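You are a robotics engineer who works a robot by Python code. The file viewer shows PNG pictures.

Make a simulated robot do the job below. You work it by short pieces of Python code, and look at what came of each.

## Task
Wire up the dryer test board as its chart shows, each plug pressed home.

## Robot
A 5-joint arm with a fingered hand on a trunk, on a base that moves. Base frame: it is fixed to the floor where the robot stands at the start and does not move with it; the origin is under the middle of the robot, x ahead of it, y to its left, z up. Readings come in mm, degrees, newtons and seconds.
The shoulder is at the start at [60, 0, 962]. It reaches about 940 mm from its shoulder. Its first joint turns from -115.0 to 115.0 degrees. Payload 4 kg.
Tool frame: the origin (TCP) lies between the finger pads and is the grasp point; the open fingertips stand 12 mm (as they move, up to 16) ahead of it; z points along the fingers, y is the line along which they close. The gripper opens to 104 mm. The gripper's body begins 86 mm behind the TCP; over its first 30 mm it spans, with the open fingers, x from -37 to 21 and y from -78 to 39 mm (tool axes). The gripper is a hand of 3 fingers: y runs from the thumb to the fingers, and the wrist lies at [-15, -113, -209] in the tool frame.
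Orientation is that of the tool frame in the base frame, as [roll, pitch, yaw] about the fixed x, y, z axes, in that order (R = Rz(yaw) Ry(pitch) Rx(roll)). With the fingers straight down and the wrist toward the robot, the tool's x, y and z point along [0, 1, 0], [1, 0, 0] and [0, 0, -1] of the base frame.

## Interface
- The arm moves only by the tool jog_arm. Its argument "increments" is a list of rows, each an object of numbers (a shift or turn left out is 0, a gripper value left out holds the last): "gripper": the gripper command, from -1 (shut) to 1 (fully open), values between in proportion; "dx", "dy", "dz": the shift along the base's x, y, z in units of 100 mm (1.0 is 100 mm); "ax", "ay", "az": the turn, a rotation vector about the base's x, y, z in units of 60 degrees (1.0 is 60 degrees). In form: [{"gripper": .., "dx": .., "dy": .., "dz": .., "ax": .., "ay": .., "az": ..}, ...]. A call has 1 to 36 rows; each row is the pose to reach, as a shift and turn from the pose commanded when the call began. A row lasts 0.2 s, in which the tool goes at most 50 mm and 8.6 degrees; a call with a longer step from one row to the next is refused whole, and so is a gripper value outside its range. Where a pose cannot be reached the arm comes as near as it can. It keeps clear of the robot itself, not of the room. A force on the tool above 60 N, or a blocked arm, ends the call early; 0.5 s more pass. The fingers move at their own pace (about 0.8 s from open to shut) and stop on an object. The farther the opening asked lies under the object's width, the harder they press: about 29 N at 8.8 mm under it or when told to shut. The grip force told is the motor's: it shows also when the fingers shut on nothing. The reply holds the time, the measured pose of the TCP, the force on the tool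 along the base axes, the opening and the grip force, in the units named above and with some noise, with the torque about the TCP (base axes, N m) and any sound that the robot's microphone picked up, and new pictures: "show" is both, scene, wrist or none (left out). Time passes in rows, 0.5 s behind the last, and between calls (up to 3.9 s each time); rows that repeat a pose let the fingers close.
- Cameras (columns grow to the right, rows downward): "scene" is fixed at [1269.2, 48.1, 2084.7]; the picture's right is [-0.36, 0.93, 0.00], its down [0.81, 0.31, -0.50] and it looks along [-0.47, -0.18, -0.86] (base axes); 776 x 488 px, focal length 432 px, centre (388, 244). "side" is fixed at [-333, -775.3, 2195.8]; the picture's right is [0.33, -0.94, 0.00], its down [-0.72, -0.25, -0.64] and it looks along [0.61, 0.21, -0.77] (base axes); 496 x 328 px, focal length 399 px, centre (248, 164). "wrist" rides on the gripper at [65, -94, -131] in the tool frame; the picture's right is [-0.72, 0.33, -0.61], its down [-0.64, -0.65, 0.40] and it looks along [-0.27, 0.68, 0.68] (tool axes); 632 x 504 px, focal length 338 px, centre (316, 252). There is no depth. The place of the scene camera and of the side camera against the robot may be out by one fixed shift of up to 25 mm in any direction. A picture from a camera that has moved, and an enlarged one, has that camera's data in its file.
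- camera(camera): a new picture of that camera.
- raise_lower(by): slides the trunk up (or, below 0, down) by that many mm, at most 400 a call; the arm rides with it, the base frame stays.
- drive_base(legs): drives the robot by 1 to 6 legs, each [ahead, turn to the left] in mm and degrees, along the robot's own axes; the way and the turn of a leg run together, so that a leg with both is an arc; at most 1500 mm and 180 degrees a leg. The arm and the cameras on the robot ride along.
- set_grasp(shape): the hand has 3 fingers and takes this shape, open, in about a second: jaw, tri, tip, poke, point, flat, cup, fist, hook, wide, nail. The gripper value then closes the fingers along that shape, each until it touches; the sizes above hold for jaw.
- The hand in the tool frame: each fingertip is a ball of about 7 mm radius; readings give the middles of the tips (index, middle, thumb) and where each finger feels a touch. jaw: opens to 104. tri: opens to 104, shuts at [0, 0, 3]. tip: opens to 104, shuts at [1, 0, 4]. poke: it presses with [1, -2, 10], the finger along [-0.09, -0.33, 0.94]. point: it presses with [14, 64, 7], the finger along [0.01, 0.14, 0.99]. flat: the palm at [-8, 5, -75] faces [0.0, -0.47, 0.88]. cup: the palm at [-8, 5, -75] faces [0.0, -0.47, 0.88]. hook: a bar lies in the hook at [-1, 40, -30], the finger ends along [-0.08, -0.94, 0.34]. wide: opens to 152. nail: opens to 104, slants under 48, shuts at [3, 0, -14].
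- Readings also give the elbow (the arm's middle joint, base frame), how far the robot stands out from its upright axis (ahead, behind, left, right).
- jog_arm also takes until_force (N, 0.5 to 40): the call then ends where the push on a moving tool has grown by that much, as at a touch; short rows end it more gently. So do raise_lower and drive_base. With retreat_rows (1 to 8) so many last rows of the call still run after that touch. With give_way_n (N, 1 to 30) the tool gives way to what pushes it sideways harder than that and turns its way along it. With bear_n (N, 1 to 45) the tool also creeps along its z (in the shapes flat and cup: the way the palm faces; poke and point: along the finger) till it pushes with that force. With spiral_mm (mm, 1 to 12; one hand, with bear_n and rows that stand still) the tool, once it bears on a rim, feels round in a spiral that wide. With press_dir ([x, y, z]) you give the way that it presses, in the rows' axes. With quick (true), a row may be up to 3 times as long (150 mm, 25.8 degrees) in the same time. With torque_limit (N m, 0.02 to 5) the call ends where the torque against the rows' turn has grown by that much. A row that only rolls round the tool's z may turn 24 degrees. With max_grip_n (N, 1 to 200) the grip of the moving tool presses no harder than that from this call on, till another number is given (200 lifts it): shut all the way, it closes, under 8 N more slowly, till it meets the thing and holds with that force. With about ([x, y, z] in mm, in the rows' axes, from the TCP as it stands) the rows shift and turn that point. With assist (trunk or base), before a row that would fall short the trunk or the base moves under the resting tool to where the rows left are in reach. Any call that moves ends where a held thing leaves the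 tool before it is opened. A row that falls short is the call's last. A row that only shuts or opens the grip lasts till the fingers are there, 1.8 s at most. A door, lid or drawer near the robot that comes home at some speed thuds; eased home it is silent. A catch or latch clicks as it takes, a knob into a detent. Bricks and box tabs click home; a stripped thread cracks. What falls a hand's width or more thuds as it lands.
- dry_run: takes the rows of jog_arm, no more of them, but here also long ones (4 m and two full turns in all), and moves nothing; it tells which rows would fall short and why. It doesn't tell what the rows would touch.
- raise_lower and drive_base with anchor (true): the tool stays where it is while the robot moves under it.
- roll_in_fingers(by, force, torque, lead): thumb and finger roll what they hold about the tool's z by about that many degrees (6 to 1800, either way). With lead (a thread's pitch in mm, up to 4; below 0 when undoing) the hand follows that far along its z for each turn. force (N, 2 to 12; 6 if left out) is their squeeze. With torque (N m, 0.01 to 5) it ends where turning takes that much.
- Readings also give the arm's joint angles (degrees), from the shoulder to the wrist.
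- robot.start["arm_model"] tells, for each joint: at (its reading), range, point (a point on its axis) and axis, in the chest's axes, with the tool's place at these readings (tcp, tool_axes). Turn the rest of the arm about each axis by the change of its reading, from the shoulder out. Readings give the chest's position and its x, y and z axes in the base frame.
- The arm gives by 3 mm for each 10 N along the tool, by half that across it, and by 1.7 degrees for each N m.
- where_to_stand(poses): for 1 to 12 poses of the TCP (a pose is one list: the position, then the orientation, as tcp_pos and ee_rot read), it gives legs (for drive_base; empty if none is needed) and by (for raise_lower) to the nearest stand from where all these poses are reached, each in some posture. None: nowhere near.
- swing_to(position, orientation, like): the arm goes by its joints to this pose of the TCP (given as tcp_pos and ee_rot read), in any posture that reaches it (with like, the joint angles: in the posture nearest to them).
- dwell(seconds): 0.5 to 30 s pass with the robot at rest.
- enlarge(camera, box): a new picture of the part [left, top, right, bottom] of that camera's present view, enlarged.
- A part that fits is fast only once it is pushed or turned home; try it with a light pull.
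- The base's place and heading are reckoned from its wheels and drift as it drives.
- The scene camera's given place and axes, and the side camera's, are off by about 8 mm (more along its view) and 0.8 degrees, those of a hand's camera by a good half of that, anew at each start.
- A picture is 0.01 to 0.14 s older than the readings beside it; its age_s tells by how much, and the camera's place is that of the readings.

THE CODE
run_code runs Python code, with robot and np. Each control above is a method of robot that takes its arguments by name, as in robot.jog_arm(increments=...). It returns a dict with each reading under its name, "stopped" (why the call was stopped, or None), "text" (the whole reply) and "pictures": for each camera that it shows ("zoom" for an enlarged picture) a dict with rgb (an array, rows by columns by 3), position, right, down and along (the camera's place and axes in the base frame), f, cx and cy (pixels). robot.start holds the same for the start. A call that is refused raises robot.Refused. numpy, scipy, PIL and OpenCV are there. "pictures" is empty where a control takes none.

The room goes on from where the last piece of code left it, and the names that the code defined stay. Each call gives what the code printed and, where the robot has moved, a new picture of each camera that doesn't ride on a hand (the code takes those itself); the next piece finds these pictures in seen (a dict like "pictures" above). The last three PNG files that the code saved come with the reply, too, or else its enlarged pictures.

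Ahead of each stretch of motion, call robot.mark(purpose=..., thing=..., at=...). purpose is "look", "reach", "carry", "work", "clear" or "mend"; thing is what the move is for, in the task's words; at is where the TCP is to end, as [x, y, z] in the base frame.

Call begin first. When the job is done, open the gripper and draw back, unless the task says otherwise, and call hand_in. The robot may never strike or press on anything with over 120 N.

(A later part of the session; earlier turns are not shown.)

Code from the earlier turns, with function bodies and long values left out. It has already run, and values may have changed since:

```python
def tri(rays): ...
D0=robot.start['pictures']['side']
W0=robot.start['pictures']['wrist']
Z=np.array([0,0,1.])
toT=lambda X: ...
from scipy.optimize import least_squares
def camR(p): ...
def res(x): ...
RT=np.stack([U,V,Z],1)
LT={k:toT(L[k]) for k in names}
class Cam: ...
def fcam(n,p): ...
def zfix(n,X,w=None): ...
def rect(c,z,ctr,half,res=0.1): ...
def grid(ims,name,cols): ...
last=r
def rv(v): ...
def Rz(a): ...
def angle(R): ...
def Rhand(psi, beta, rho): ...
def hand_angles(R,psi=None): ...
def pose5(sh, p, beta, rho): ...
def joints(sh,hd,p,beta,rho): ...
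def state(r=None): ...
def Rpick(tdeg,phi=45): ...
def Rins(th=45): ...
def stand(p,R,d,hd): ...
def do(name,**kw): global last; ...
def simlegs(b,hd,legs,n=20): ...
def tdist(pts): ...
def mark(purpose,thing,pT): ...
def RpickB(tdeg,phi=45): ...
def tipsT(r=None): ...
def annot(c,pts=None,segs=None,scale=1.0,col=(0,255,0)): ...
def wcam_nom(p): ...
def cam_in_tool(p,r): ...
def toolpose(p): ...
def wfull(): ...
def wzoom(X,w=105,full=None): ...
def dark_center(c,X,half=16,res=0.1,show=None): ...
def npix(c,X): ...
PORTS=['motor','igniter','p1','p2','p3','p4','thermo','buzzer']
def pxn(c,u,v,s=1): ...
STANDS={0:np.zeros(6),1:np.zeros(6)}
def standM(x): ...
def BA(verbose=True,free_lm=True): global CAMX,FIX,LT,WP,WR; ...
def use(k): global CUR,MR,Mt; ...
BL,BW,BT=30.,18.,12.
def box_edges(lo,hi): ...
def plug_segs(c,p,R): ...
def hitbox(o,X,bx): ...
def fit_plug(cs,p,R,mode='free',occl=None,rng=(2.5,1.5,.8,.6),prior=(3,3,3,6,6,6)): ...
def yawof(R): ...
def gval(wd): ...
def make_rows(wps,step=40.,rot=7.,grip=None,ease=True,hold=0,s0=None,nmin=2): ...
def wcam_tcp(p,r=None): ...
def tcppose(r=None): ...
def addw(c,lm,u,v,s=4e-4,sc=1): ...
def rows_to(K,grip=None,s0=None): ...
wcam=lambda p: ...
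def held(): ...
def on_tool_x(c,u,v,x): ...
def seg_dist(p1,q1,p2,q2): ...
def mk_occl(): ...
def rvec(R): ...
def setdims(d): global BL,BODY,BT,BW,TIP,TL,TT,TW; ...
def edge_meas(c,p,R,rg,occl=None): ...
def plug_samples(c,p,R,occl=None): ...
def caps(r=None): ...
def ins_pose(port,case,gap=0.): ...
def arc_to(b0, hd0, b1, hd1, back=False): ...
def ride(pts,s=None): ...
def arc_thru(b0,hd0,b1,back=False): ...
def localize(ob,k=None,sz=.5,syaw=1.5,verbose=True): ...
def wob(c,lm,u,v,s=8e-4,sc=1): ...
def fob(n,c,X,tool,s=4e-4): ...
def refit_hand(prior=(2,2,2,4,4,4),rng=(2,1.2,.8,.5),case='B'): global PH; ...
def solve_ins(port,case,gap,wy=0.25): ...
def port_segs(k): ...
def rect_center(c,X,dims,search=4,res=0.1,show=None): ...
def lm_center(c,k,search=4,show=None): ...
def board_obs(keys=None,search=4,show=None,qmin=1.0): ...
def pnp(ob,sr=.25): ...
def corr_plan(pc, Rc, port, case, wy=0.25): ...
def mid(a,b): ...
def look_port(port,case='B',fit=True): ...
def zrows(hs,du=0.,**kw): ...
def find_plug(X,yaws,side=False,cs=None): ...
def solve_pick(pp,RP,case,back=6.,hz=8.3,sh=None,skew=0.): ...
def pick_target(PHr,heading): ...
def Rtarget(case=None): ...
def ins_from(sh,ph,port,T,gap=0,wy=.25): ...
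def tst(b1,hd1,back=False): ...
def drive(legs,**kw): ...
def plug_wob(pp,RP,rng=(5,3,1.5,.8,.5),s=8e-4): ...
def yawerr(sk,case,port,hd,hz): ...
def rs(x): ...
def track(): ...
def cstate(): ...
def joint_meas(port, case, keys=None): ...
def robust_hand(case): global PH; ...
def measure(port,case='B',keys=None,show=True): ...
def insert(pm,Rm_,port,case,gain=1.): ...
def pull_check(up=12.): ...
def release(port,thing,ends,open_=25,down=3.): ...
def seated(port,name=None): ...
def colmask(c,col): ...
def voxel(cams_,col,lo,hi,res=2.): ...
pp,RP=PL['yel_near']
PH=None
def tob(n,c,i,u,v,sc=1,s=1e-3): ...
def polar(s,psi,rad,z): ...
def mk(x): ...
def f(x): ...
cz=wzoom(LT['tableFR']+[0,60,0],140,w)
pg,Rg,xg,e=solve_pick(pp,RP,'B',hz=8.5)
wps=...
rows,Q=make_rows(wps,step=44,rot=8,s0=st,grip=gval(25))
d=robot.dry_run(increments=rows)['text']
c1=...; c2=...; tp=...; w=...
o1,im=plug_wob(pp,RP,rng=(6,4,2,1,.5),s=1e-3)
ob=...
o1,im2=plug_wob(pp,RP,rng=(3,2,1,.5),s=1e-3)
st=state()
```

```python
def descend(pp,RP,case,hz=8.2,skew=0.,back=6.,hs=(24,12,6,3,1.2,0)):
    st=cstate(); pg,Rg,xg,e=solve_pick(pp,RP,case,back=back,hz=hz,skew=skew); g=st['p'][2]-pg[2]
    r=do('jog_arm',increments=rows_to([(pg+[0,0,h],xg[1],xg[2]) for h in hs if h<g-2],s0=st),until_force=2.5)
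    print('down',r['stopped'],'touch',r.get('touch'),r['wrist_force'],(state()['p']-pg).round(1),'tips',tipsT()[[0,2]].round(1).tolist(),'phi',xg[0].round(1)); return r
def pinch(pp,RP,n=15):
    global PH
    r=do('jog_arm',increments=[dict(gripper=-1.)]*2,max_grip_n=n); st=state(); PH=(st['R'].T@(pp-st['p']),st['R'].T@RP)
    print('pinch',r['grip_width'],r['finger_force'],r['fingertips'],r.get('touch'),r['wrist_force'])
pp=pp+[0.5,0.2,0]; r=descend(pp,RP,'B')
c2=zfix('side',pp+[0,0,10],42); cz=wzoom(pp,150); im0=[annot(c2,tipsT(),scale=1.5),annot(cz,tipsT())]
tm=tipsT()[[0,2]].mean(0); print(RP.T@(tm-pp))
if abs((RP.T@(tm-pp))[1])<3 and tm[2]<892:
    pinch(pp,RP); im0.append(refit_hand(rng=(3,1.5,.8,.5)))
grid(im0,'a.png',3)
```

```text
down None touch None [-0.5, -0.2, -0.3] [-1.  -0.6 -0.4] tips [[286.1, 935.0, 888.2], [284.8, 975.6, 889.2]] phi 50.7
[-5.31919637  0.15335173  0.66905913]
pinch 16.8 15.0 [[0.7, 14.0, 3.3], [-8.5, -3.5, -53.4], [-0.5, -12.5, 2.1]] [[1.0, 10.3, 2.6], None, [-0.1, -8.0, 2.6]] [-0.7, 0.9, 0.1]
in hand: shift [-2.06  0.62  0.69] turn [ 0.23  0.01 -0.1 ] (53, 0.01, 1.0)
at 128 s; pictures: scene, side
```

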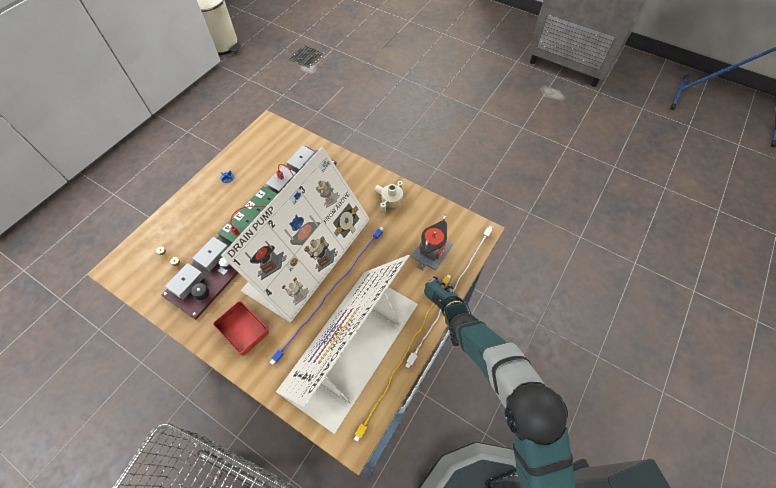

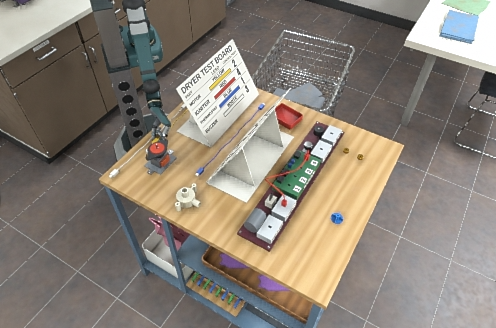

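```python
cD=fcam('side',D0); cW0=Cam(toT(W0['position']),RT.T@camR(W0),W0)
for z in(880,920): print(cD.onz(0,66,z).round(),cD.onz(52,32,z).round(),cW0.onz(200,20,z).round(),cW0.onz(430,132,z).round())
print(cD.onz(228,33,0).round(),cW0.onz(125,188,0).round())
st=cstate(); mark('carry','yellow lead to control port 2',[480,990,1445])
wps=[(st['p']+[0,0,60],st['beta'],st['rho']),(np.array([370,962,1130.]),st['beta'],st['rho']),(np.array([470,975,1330.]),st['beta'],st['rho']),(np.array([480,990,1450.]),st['beta'],st['rho'])]
rows,Q=make_rows(wps,step=28,s0=st); print(len(rows)); d=robot.dry_run(increments=rows)['text']; print(d[:200])
if d.startswith('every'):
    r=do('jog_arm',increments=rows); print(r['stopped'],r['finger_force'],r['grip_width'],r['wrist_force'])
    cB=zfix('side',[480,990,1200],200); cA=zfix('scene',[480,990,1100],260)
    grid([annot(cA),annot(cB,scale=1.5),refit_hand(rng=(3,1.5,.8,.5))],'lift.png',2)
```

```text
[ 284. 2025.  880.] [ 658. 2051.  880.] [ 274. 2021.  880.] [1242. 2011.  880.]
[ 258. 1962.  920.] [ 621. 1987.  920.] [ 247. 1954.  920.] [1131. 1944.  920.]
[2386. 1972.    0.] [ 317. 2144.    0.]
24
every row is in reach
fingertips at the last pose, as now bent (base frame): [[921.0, -42.0, 1447.0], [958.0, -24.0, 1490.0], [921.0, -15.0, 1448.0]]
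None 14.6 16.7 [0.9, -0.7, -0.5]
in hand: shift [-0.04  0.14 -0.13] turn [ 0.64 -2.35 -0.29] (46, 0.01, 1.0)
at 134 s; pictures: scene, side, lift.png
```

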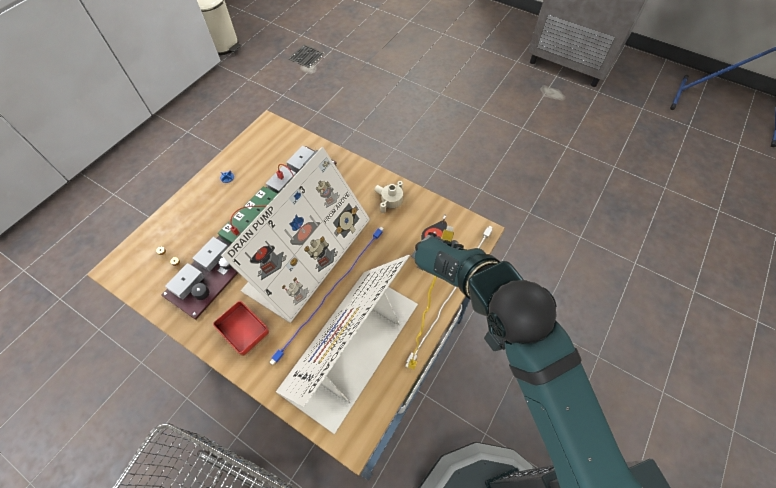

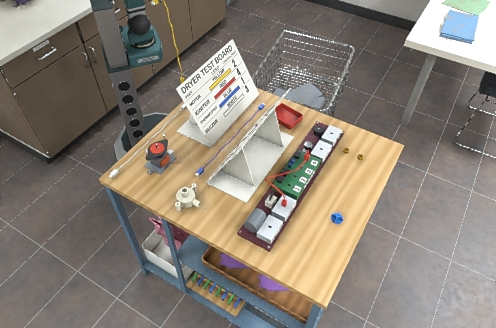

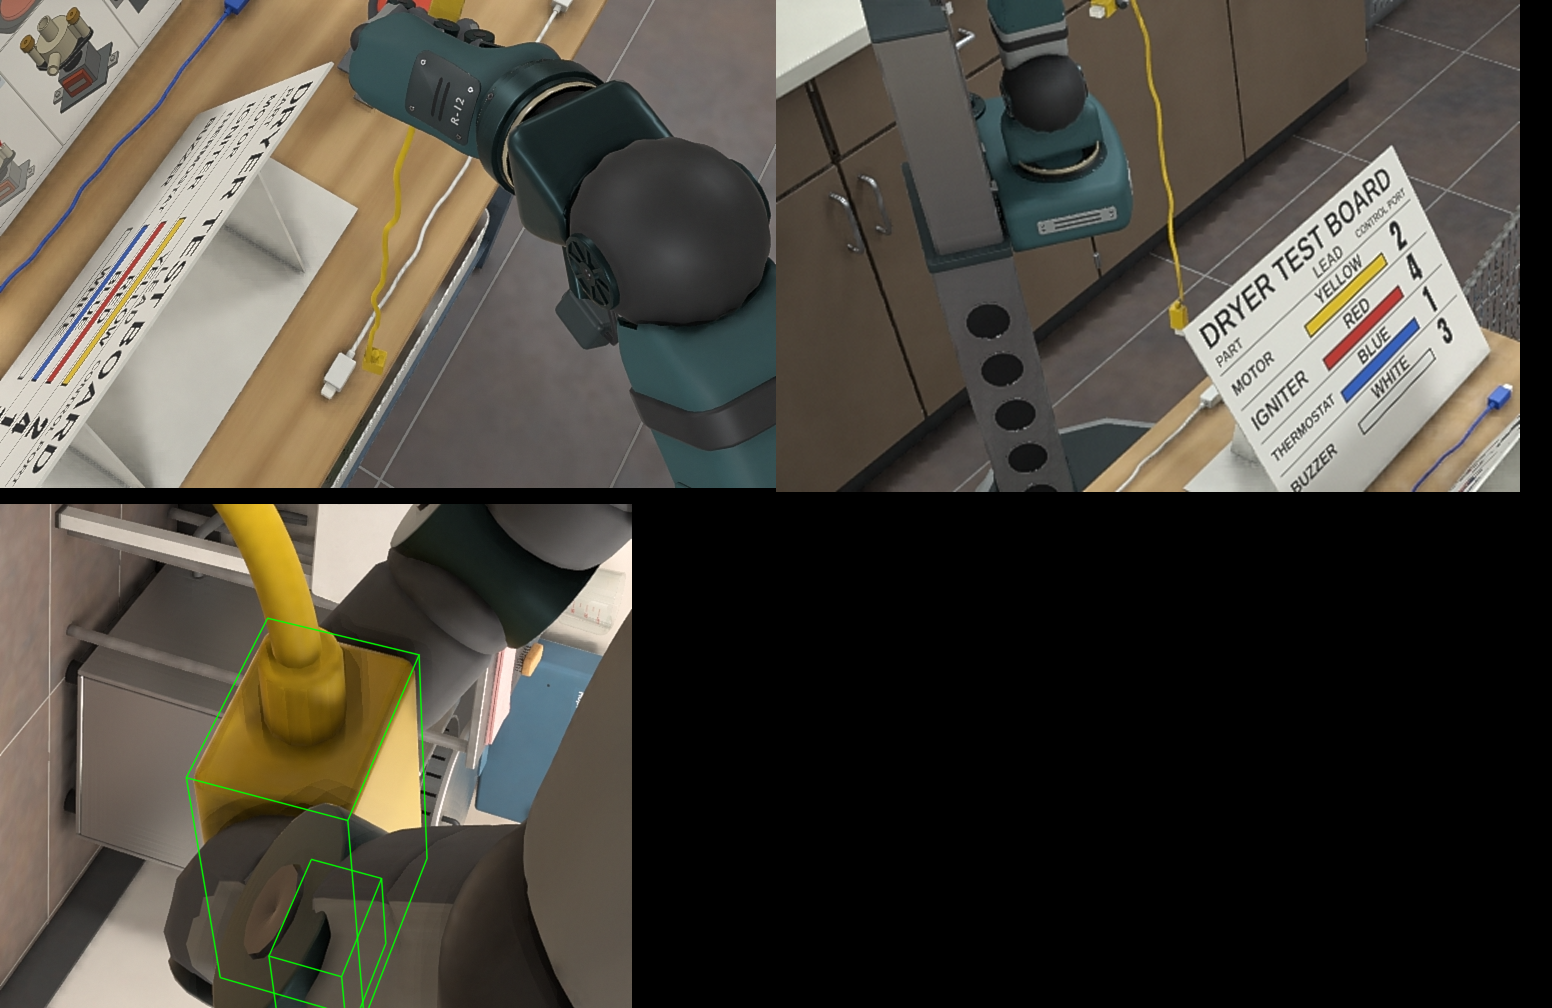

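```python
j1=-last['joint angles'][0]; print(j1)
r=drive([[0,float(round(j1+8,1))]],anchor=True); print(r['joint angles'],r['text'][-150:])
im=refit_hand(rng=(3,1.5,.8,.5))
```

```text
-83.4
legs [[0, -75.4]] min clearance 447.0 end [ 735. 1471. -114.]
stopped None cut leg 1 heard None base [ 734. 1471.] -55.3 tcp [ 479.  992. 1451.] t 141.2
[66.0, -1.3, 0.0, 64.7, 0.0, 56.9, -63.5] 0, 502.0]
chest position: [1280.1, 382.1, 1061.9]
chest axes: [[0.3668, -0.9303, 0.0], [0.9303, 0.3668, 0.0001], [0.0, -0.0001, 1.0]]
cut short: leg 1
in hand: shift [ 0.09  0.06 -0.02] turn [ 0.29 -0.61 -0.18] (47, 0.01, 1.0)
at 141 s; pictures: scene, side, 388_zoom.png
```

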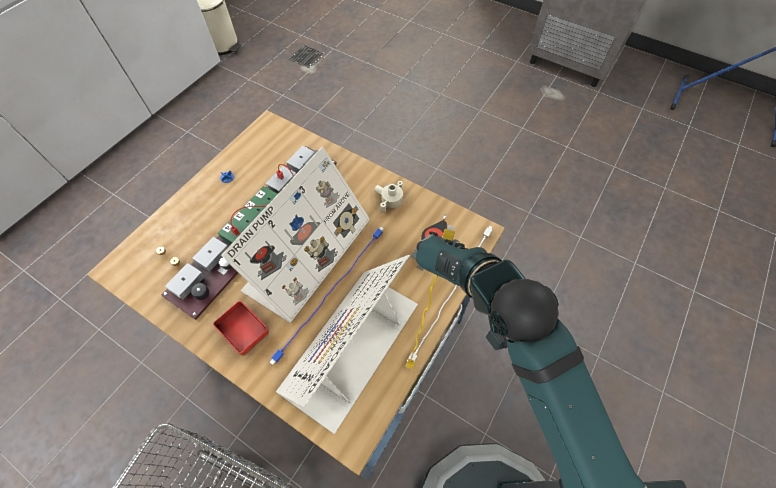

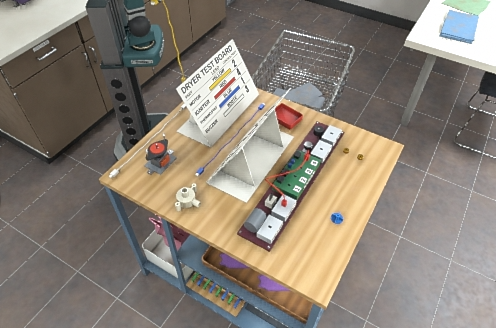

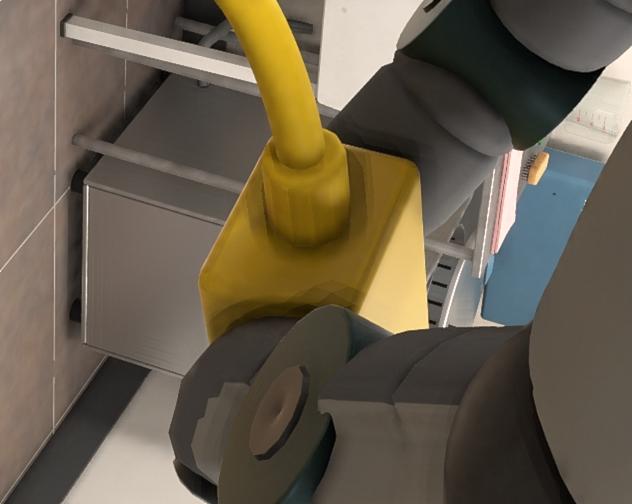

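```python
TGT=np.stack([-Z,[0,1.,0],[1.,0,0]],1)
def ins_stand(port,T,d,hd):
    R=T@PH[1].T; p=LT[port]+[0,0,BL/2]-R@PH[0]; return stand(p,R,d,hd)
print(ins_stand('p2',TGT,655,48))
def route(mk,x0,goal,extra):
    s=state()
    def f(x):
        pts=simlegs(s['base'],s['hd'],mk(x)); return [*(pts[-1,:2]-goal),*extra(x,pts)]
    x=least_squares(f,x0).x; legs=[[float(round(a,1)) for a in l] for l in mk(x)]; pts=simlegs(s['base'],s['hd'],legs)
    print(pts[19::20].round().tolist(),'clear',tdist(pts).min().round()); hp=ride(pts); print('hand',hp[::10].round().tolist()); return legs
st=state()
legs=route(lambda x:[[0,-179-st['hd']],[x[0],0],[x[1],89],[x[2],0],[x[3],46]],[730,750,850,620],np.array([-245,-415]),lambda x,p:[p[59,0]+490,(x[1]-740)*.2])
r=drive(legs); im=refit_hand(rng=(3,1.5,.8,.5)); print(last['finger_force'])
w=wfull(); grid([im,w['rgb']],'b.png',2)
```

```text
(array([ 935.26865313, -333.90474811]), array([ 975.41648951, -289.31605858]), (np.float64(130.44697748156773), np.float64(125.89101283258307), np.float64(56.1033548695684)), array([ 550.48911886,  209.14329751, 1093.475752  ]))
[[734.0, 1471.0, -179.0], [-22.0, 1458.0, -179.0], [-490.0, 981.0, -90.0], [-490.0, 162.0, -90.0], [-245.0, -415.0, -44.0]] clear 434.0
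hand [[429.0, 1022.0], [195.0, 1529.0], [440.0, 1948.0], [62.0, 1942.0], [-351.0, 1913.0], [-907.0, 1409.0], [-973.0, 692.0], [-973.0, 283.0], [-962.0, -137.0], [-744.0, -611.0]]
legs [[0.0, -123.7], [756.4, 0.0], [740.0, 89.0], [819.0, 0.0], [644.1, 46.0]] min clearance 434.0 end [-245. -415.  -44.]
stopped None cut leg 3 heard None base [-196. -411.] -42.5 tcp [-340. -935. 1450.] t 165.8
in hand: shift [ 0.95 -0.29  1.21] turn [-1.56 -4.67 -0.06] (51, 0.03, 1.0)
15.0
at 167 s; pictures: scene, side, b.png
```

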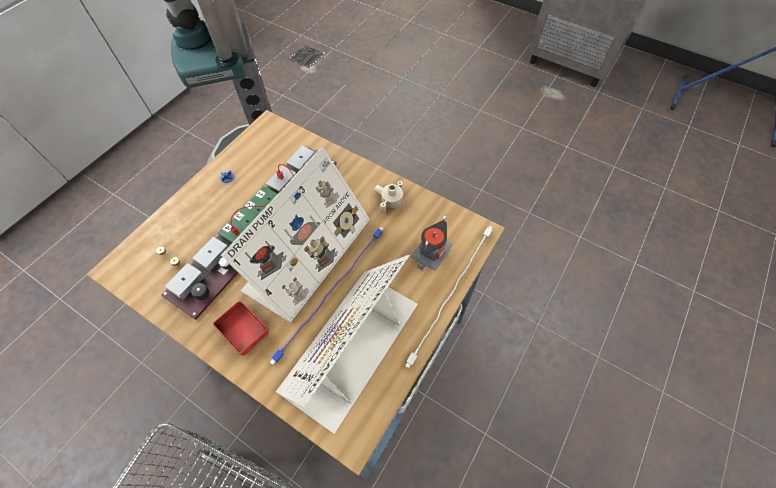

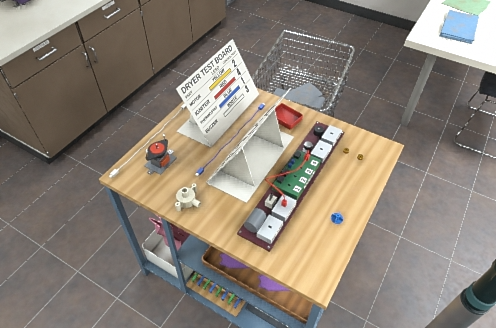

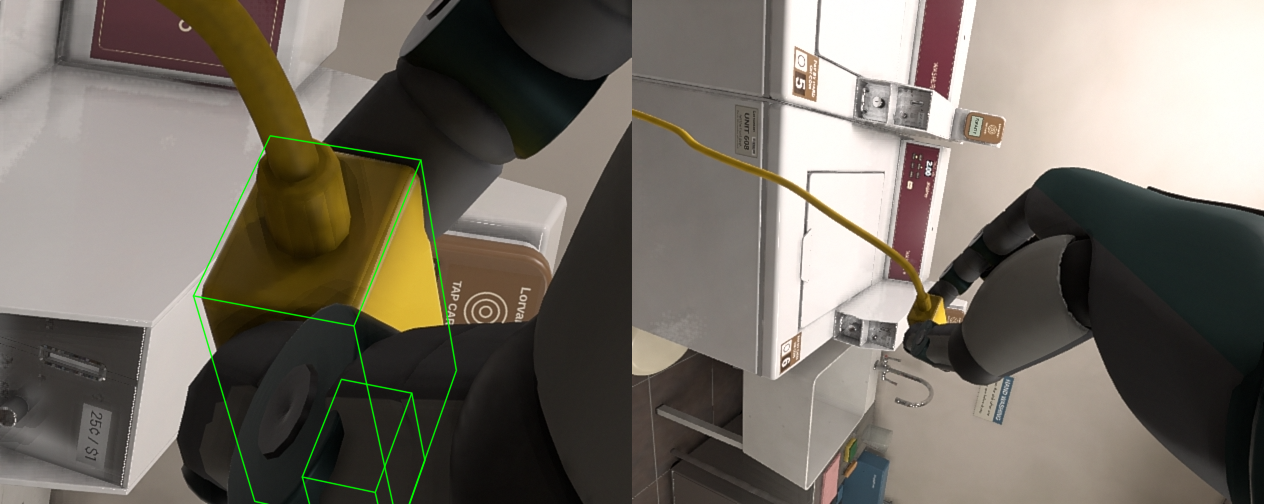

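```python
def smooth_rows(fn,n,s0):
    t=(1-np.cos(np.pi*np.arange(1,n+1)/n))/2*.6+.4*np.arange(1,n+1)/n
    return rows_to([fn(x) for x in t],s0=s0)
def check_rows(rows):
    P_=np.array([[0]*6]+[[r_.get(k,0) for k in('dx','dy','dz','ax','ay','az')] for r_ in rows]); 
    return np.linalg.norm(np.diff(P_[:,:3],axis=0),axis=1).max()*100,max(angle(rv(P_[i+1,3:]*60)@rv(P_[i,3:]*60).T) for i in range(len(rows)))
st=cstate(); goal=np.array([135,175,1415.])
a0=np.degrees(np.arctan2(*(st['p']-st['sh'])[[1,0]])); a1=np.degrees(np.arctan2(*(goal-st['sh'])[[1,0]])); r0=np.linalg.norm((st['p']-st['sh'])[:2]); r1=np.linalg.norm((goal-st['sh'])[:2]); print(a0,a1,r0,r1)
wps=[(polar(st,a0+(a1-a0)*t,r0+(r1-r0)*t**3,1450-35*t**2),st['beta']+(114-st['beta'])*t,st['rho']) for t in np.linspace(0,1,9)[1:]]
rows,Q=make_rows(wps,step=49,rot=8,s0=st); print(len(rows),check_rows(rows),joints(st['sh'],st['hd'],*wps[-1])[:2])
print(robot.dry_run(increments=rows[:36])['text'][:200])
```

```text
-111.23436951904618 65.41455945033326 519.5260759528535 688.5440085284739
38 (np.float64(48.51214981837024), np.float64(5.36139527184605)) (array([-110.0240645 ,   25.87635737,   38.60454167,   49.51910096,
        -63.52979977]), np.float64(679.6994138108247))
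would fall short: row 36 (row 36: the arm would meet the robot's body; short by 32.0 mm and 3.0 degrees; no clear posture reaches the last pose from here; with assist the robot looks for a place from
at 171 s; pictures: scene, side
```

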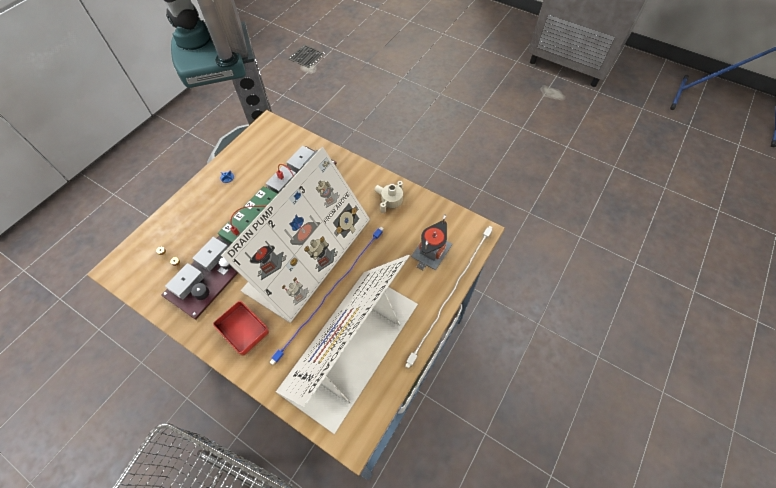

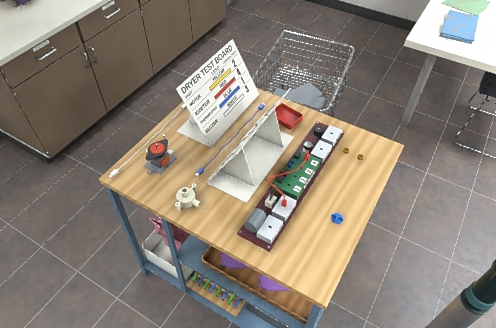

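```python
r=drive([[0,12.]])
st=cstate(); goal=np.array([125,175,1415.])
a0=np.degrees(np.arctan2(*(st['p']-st['sh'])[[1,0]])); a1=np.degrees(np.arctan2(*(goal-st['sh'])[[1,0]])); r0=np.linalg.norm((st['p']-st['sh'])[:2]); r1=np.linalg.norm((goal-st['sh'])[:2]); print(a0,a1,r0,r1)
wps=[(polar(st,a0+(a1-a0)*t,r0+(r1-r0)*t**4,1450-35*t**2),st['beta']+(114-st['beta'])*t,st['rho']) for t in np.linspace(0,1,9)[1:]]
rows,Q=make_rows(wps,step=49,rot=8,s0=st); print(len(rows),check_rows(rows),joints(st['sh'],st['hd'],*wps[-1])[:2])
d=robot.dry_run(increments=rows[:36])['text']; print(d[:200])
if d.startswith('every') and len(rows)<=36:
    r=do('jog_arm',increments=rows,max_grip_n=22); print(r['stopped'],r['finger_force'],r['joint angles'])
    cB=zfix('side',[110,180,1100],200); cA=zfix('scene',[110,180,1100],220); w=wfull()
    grid([annot(cA,tipsT()),annot(cB,tipsT(),scale=1.5),refit_hand(rng=(3,1.5,.8,.5)),annot(wcam(w),np.array([LT[k] for k in LT]))],'lift.png',2)
```

```text
legs [[0, 12.0]] min clearance 455.0 end [-196. -411.  -31.]
stopped None cut None heard None base [-196. -410.] -30.5 tcp [-226. -954. 1451.] t 176.2
-99.06686623005794 66.39886345169242 519.2694452209704 672.1865374671232
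35 (np.float64(48.58502394771465), np.float64(5.44110691262716)) (array([-99.04475953,  21.14936751,  45.91856759,  46.9320649 ,
       -63.31696459]), np.float64(668.1907696774182))
every row is in reach
fingertips at the last pose, as now bent (base frame): [[389.0, -727.0, 1411.0], [348.0, -754.0, 1454.0], [392.0, -752.0, 1410.0]]
None 22.0 [-99.2, 20.8, 0.0, 46.9, 0.0, 46.2, -63.5]
in hand: shift [-1.55  0.72  0.09] turn [-2.96 -4.09  0.78] (46, 0.12, 0.83)
at 185 s; pictures: scene, side, lift.png
```

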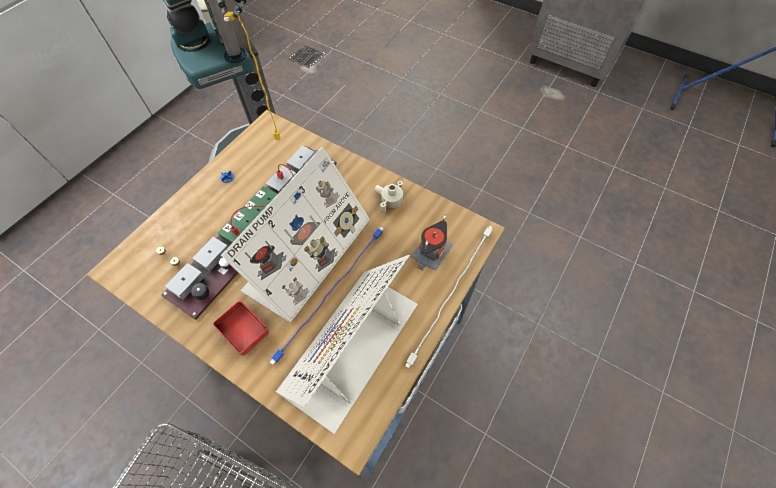

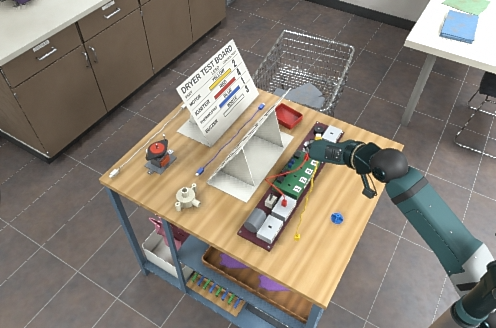

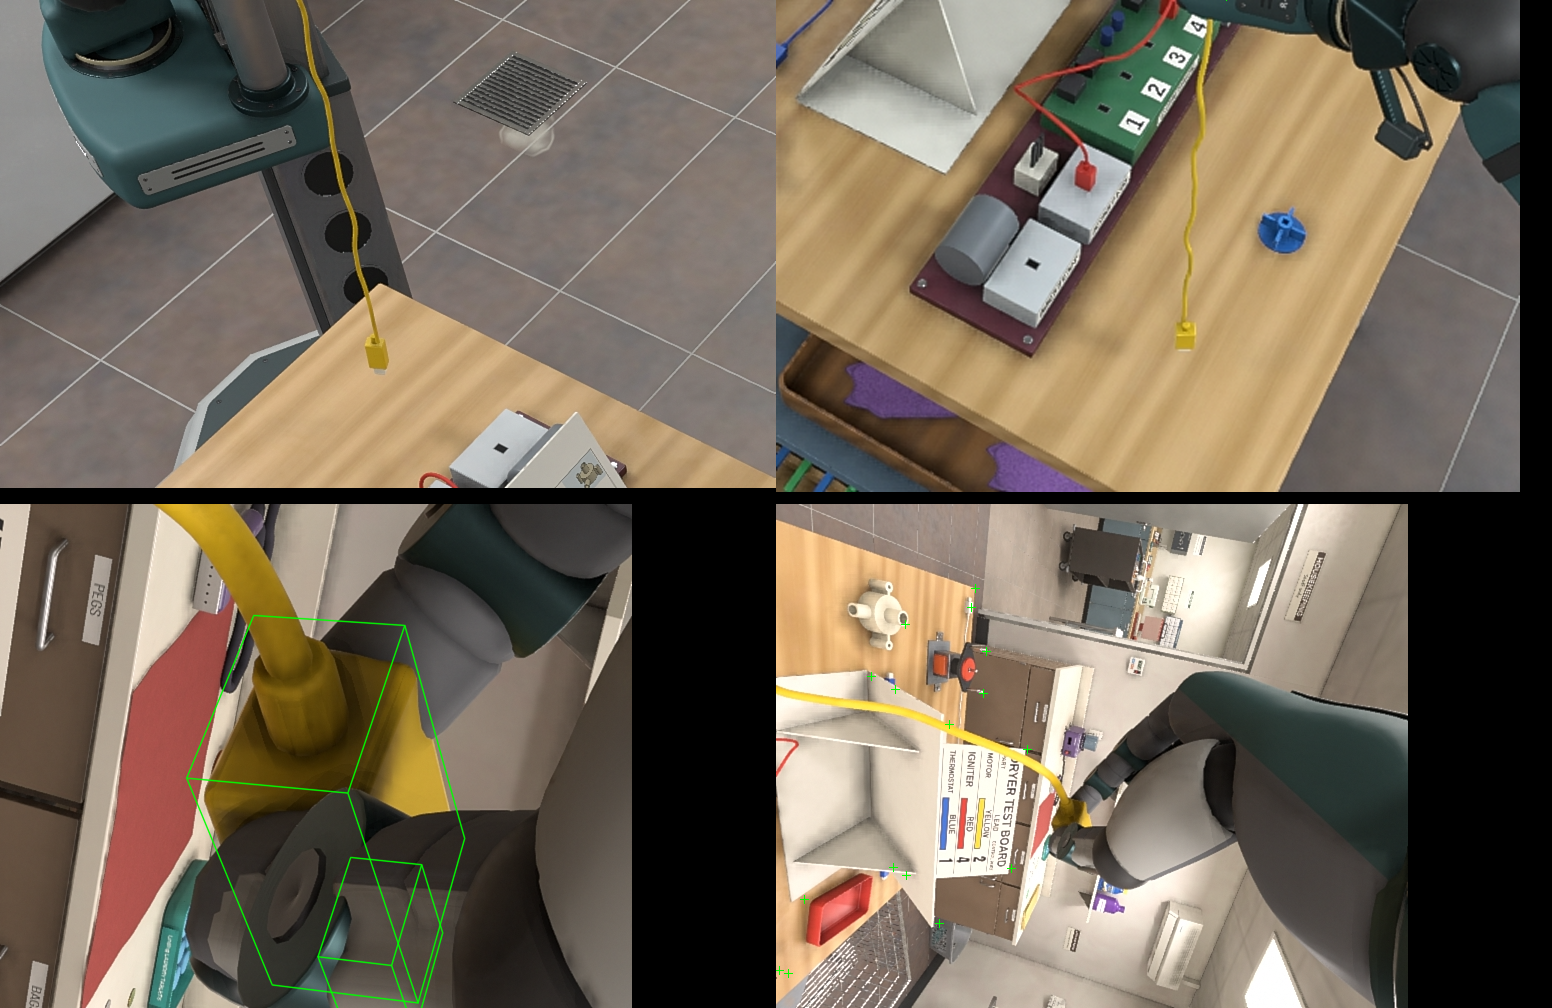

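```python
PHsave=PH
def robust_hand(case,base=None,pivs=(0,-4,4,-8,8,-12,-16,-20,-25),extra=()):
    global PH
    if base is not None: PH=base
    pe,Re=held(); c=wzoom(pe+Re@([-10,0,0] if case=='B' else [6,0,0]),105 if case=='B' else 130); s=state(); oc=mk_occl()
    pin=s['p']+s['R']@np.array(last['fingertips'])[[0,2]].mean(0); out=[]
    for piv in pivs:
        A=rv(s['R'][:,1]*piv); p,R,q=fit_plug([c],pin+A@(pe-pin),A@Re,occl=oc,rng=(2,1.2,.6,.4),prior=(1.5,1.5,1.5,4,4,4))
        out.append((q[0]*q[2]/(1+q[1]*10),piv,p,R,q))
    _,piv,p,R,q=max(out,key=lambda o:o[0]); PH=(s['R'].T@(p-s['p']),s['R'].T@R)
    print('best',piv,rvec(Re.T@R).round(1),q,'theta',round(np.degrees(np.arctan2(abs(PH[1][0,0]),PH[1][2,0])),1),'pinch in plug',(R.T@(pin-p)).round(1))
    return annot(c,None,plug_segs(c,p,R))
a=np.radians(52); Rb=np.stack([[-np.sin(a),0,np.cos(a)],[0,1.,0],[-np.cos(a),0,-np.sin(a)]],1); pinm=np.array(last['fingertips'])[[0,2]].mean(0)
im=robust_hand('B',(pinm+Rb@[5.5,0,-1],Rb),pivs=(0,-3,3,-6,6,-10,10))
X=tri([cA.ray(377,356),cB.ray((1186-776)/1.5,337/1.5)])[0]; print(X)
ch=[zfix('scene',X),zfix('side',X)]; pe,Re=held(); c1=zfix('scene',pe,64)
grid([annot(ch[0]),annot(ch[1],scale=1.5),im,annot(c1,tipsT(),plug_segs(c1,pe,Re))],'a.png',2)
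```

```text
best -6 [-2.  -0.4 -7. ] (42, 0.02, 0.95) theta 52.5 pinch in plug [-6.  -0.4  1.1]
[131.80591992 134.5067561  951.6980062 ]
at 193 s; pictures: a.png
```

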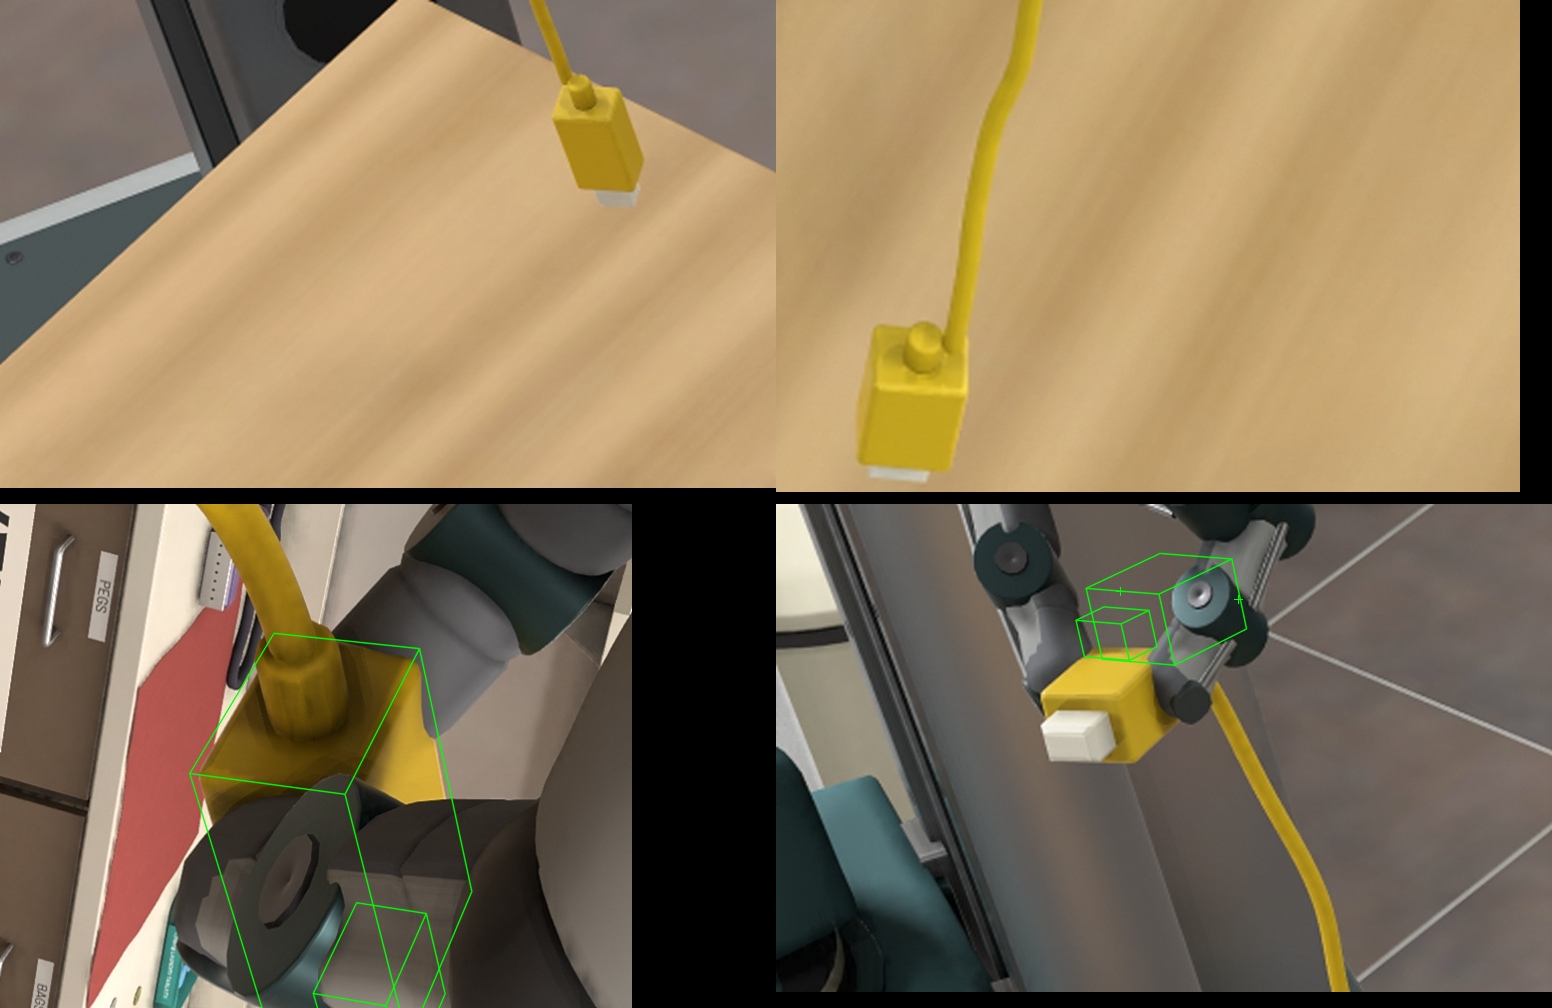

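```python
localize([tob('scene',c1,0,402,172,1,1e-3),tob('scene',c1,2,276,162,1,1e-3)],syaw=.4)
st=cstate(); print(st['p'],st['base'],st['hd'])
ai=hand_angles(TGT@PH[1].T); print(ai)
wps=[(np.array([128,190,1378.]),114,-63),(np.array([160,195,1350.]),115,-55),(np.array([225,225,1270.]),117,-10),(np.array([275,262,1140.]),ai[1],ai[2])]
rows,Q=make_rows(wps,step=20,rot=7,s0=st); d=robot.dry_run(increments=rows)['text']; print(len(rows),d[:200])
if d.startswith('every'):
    r=do('jog_arm',increments=rows); print(r['stopped'],r['finger_force'],r.get('heard'))
    im=robust_hand('B',pivs=(0,-3,3,-6)); pe,Re=held(); c1=zfix('scene',pe,64); c2=zfix('side',pe,42)
    cA=zfix('scene',[180,190,940],130); cB=zfix('side',[180,190,940],130)
    grid([annot(cA),annot(cB,scale=1.5),annot(c1,None,plug_segs(c1,pe,Re)),annot(c2,None,plug_segs(c2,pe,Re),scale=1.5)],'a.png',2); grid([im],'b.png',1)
```

```text
stand 9 [13.67 27.62  0.    1.47] sd [1.25 2.27 0.5  0.4 ] [('scene', [-0.7, -0.2]), ('scene', [0.7, 0.2])]
[ 151.82472443  182.42098721 1414.13878628] [-168.5276894  -404.04207063] -30.54693717978059
(np.float64(131.90934363317726), np.float64(114.10858841888778), np.float64(59.67711111535003))
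24 every row is in reach
fingertips at the last pose, as now bent (base frame): [[541.0, -687.0, 1140.0], [522.0, -743.0, 1168.0], [516.0, -689.0, 1137.0]]
None 22.1 None
best -3 [-3.2 -2.5  0.3] (38, 0.02, 0.97) theta 55.0 pinch in plug [-6.7  0.5  1.3]
at 202 s; pictures: scene, side, a.png, b.png
```

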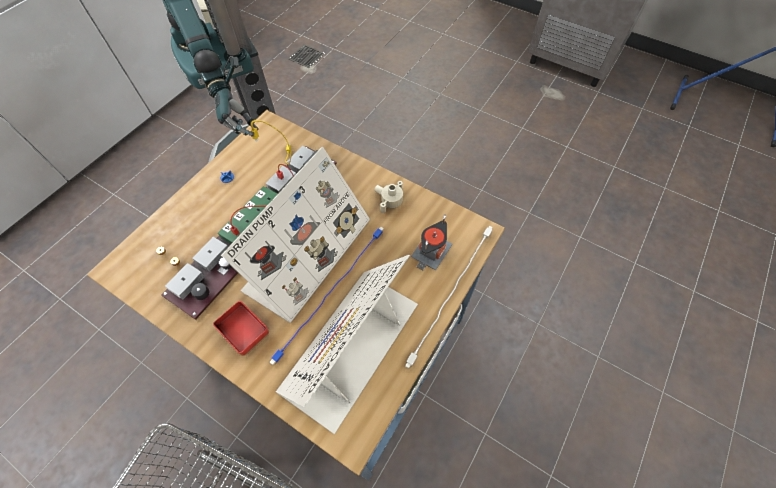

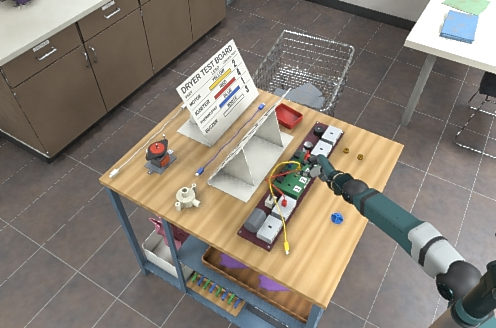

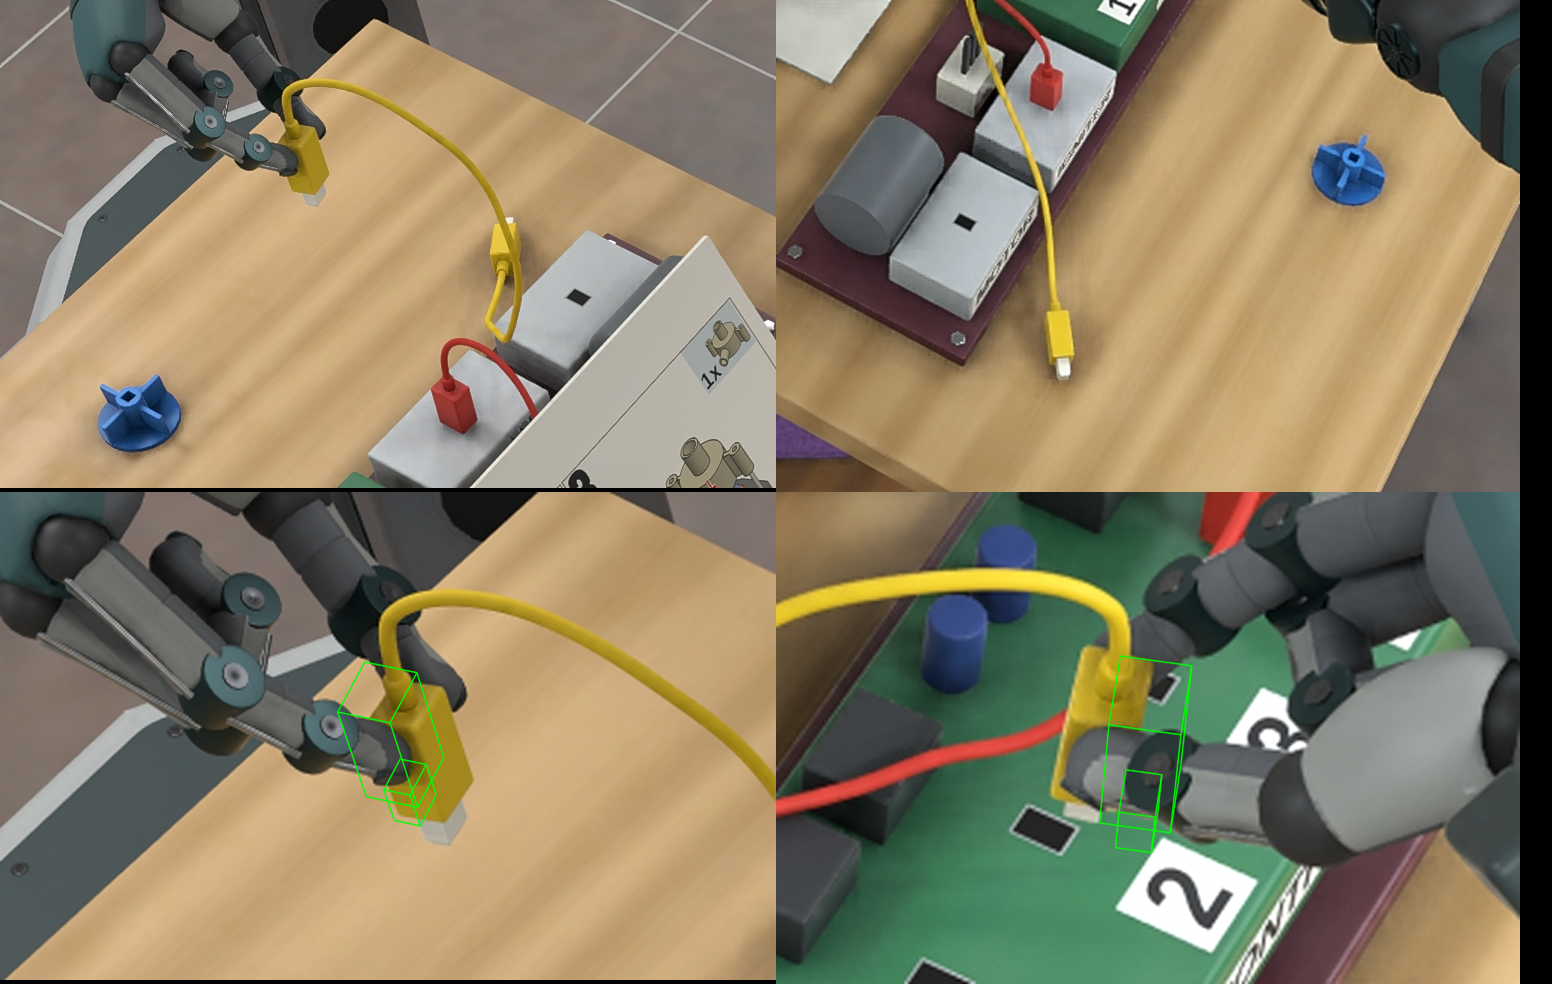

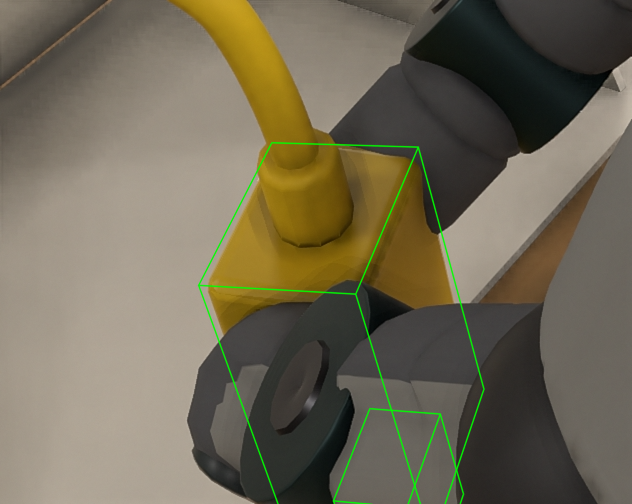

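```python
def fixed_hand(guess_px=None,c1=None,c2=None,update=True):
    global PH
    pe,Re=held(); s=state()
    X=pe if guess_px is None else tri([c1.ray(*guess_px[0]),c2.ray(*guess_px[1])])[0]-Re@guess_px[2]
    return X
X=tri([c1.ray(401,686-492),c2.ray((1116-776)/1.5,(664-492)/1.5)])[0]-Re@[-21,0,0]; print(X-pe)
tp=tipsT(); STANDS[CUR][:2]+=(X-pe)[:2]; use(CUR); pe,Re=held()
p2,R2,q=fit_plug([c1,c2],X,Re,occl=mk_occl(),rng=(2.5,1.5,1.,.7,.6),prior=(3,3,3,8,8,8)); print(p2-pe,rvec(Re.T@R2),q)
ob=board_obs(search=8); print(len(ob))
s=state(); PH=(PH[0],s['R'].T@R2); im=refit_hand(rng=(1.5,.8,.5),prior=(1.5,1.5,1.5,1,1,1)); print('theta',np.degrees(np.arctan2(abs(PH[1][0,0]),PH[1][2,0])))
grid([annot(c1,None,plug_segs(c1,p2,R2)),annot(c2,None,plug_segs(c2,p2,R2),scale=1.5),im],'a.png',2)
for hd in (48,70,90): print(ins_stand('p2',TGT,670,hd))
print(s['base'],s['hd'])
```

```text
[-1.12788018  7.64995994 -0.81666135]
[ 0.98153477  1.56140618 -1.16873832] [4.94295728 4.64813342 5.51334031] (193, 0.1, 0.97)
   p1 [ 3.5 -1.1] 3.59;   thermo [-7.1  6.1] 0.5;   buzzer [5.6 8. ] 0.0;   l1 [ 2.4 -1.1] 3.39;
2
in hand: shift [ 0.27  1.08 -0.97] turn [-1.73  0.11 -0.09] (37, 0.03, 0.92)
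theta 49.971661362540374
(array([ 982.01102877, -331.47141494]), array([1022.15886515, -286.88272541]), (np.float64(132.88473647952316), np.float64(119.9576156414047), np.float64(62.075200795567355)), array([ 566.20664861,  204.04249927, 1072.15972326]))
(array([1001.63765655, -343.26428265]), array([1022.15886515, -286.88272541]), (np.float64(132.88473647952316), np.float64(119.9576156414047), np.float64(62.075200795567355)), array([ 566.20664861,  204.04249927, 1072.15972326]))
(array([1022.15886515, -346.88272541]), array([1022.15886515, -286.88272541]), (np.float64(132.88473647952316), np.float64(119.9576156414047), np.float64(62.075200795567355)), array([ 566.20664861,  204.04249927, 1072.15972326]))
[-169.58101509 -396.27193737] -30.54693717978059
at 202 s; pictures: a.png
```

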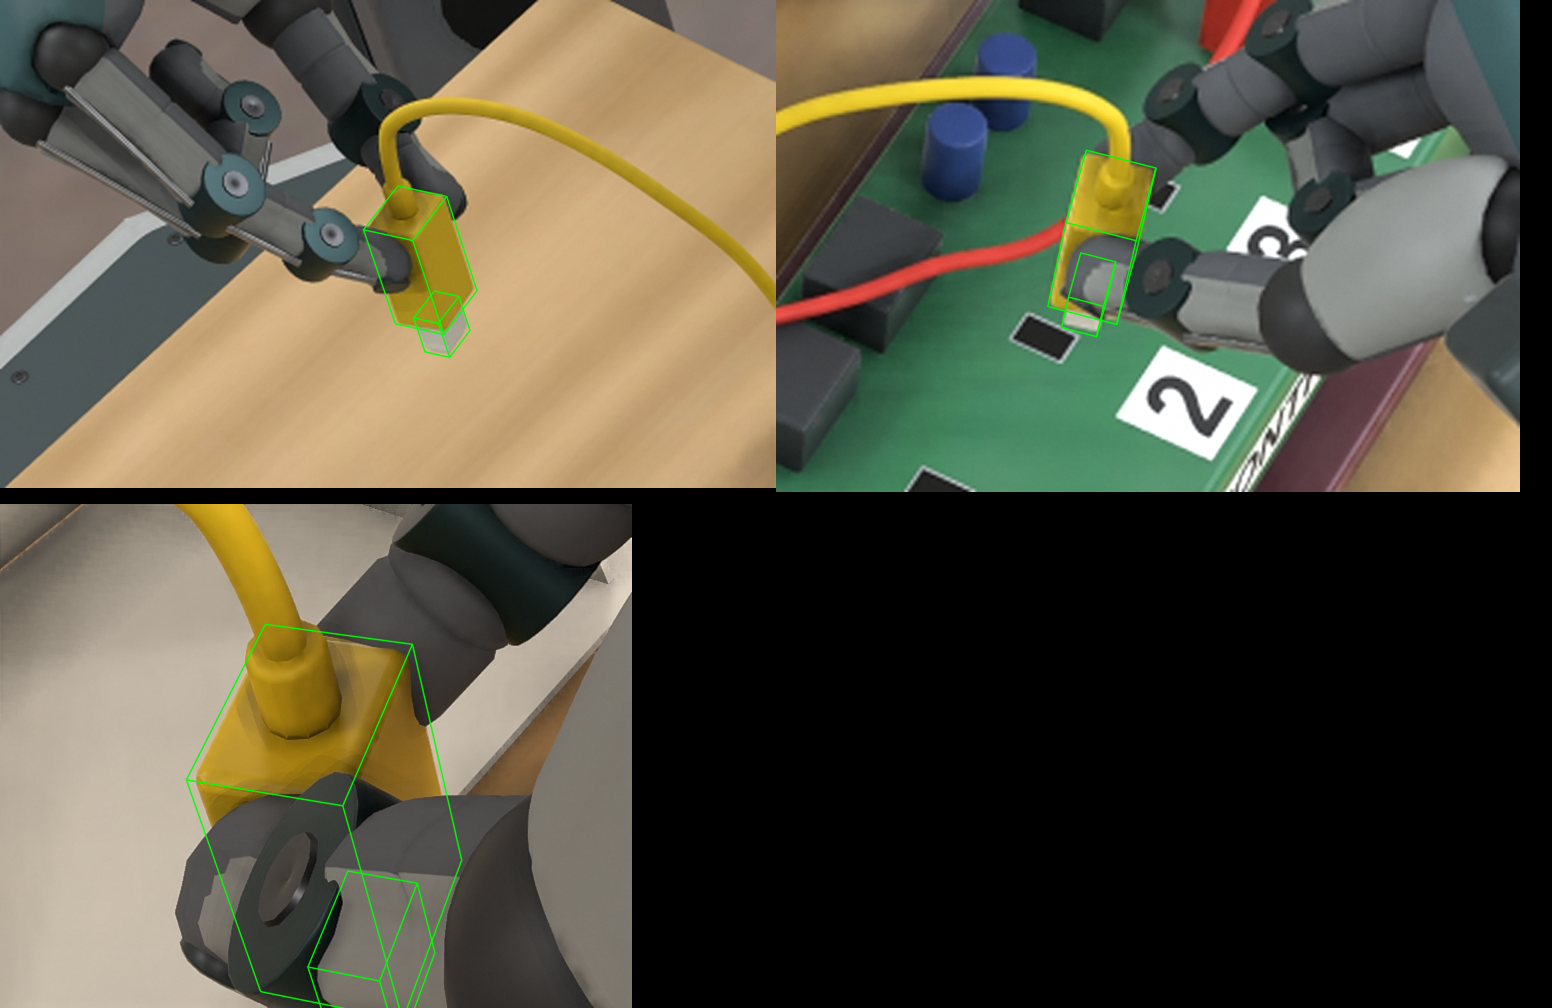

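```python
s=state(); PH=(PH[0],s['R'].T@R2)
b1=ins_stand('p2',TGT,675,48)[0]; legs=arc_to(s['base'],s['hd'],b1,48); pts=simlegs(s['base'],s['hd'],legs); print(b1,ride(pts)[::5].round().tolist())
r=drive(legs)
pe,Re=held(); c1=zfix('scene',pe,90); c2=zfix('side',pe,60); w=wfull(); cw=wcam(w)
cB=zfix('side',[260,190,940],150)
grid([annot(c1,tipsT(),plug_segs(c1,pe,Re)),annot(c2,tipsT(),plug_segs(c2,pe,Re),scale=1.5),annot(cw,np.array([LT[k] for k in PORTS])),annot(cB,scale=1.5)],'a.png',2)
```

```text
[1004.69873892 -314.97979315] [[277.0, 264.0], [304.0, 245.0], [330.0, 225.0], [355.0, 203.0], [380.0, 186.0], [404.0, 192.0], [424.0, 208.0], [437.0, 229.0]]
legs [[0.0, -9.5], [1301.5, 88.1]] min clearance 351.0 end [1005. -314.   48.]
stopped None cut leg 2 heard None base [ 995. -302.] 48.3 tcp [ 429.  258. 1139.] t 209.3
at 210 s; pictures: scene, side, a.png
```

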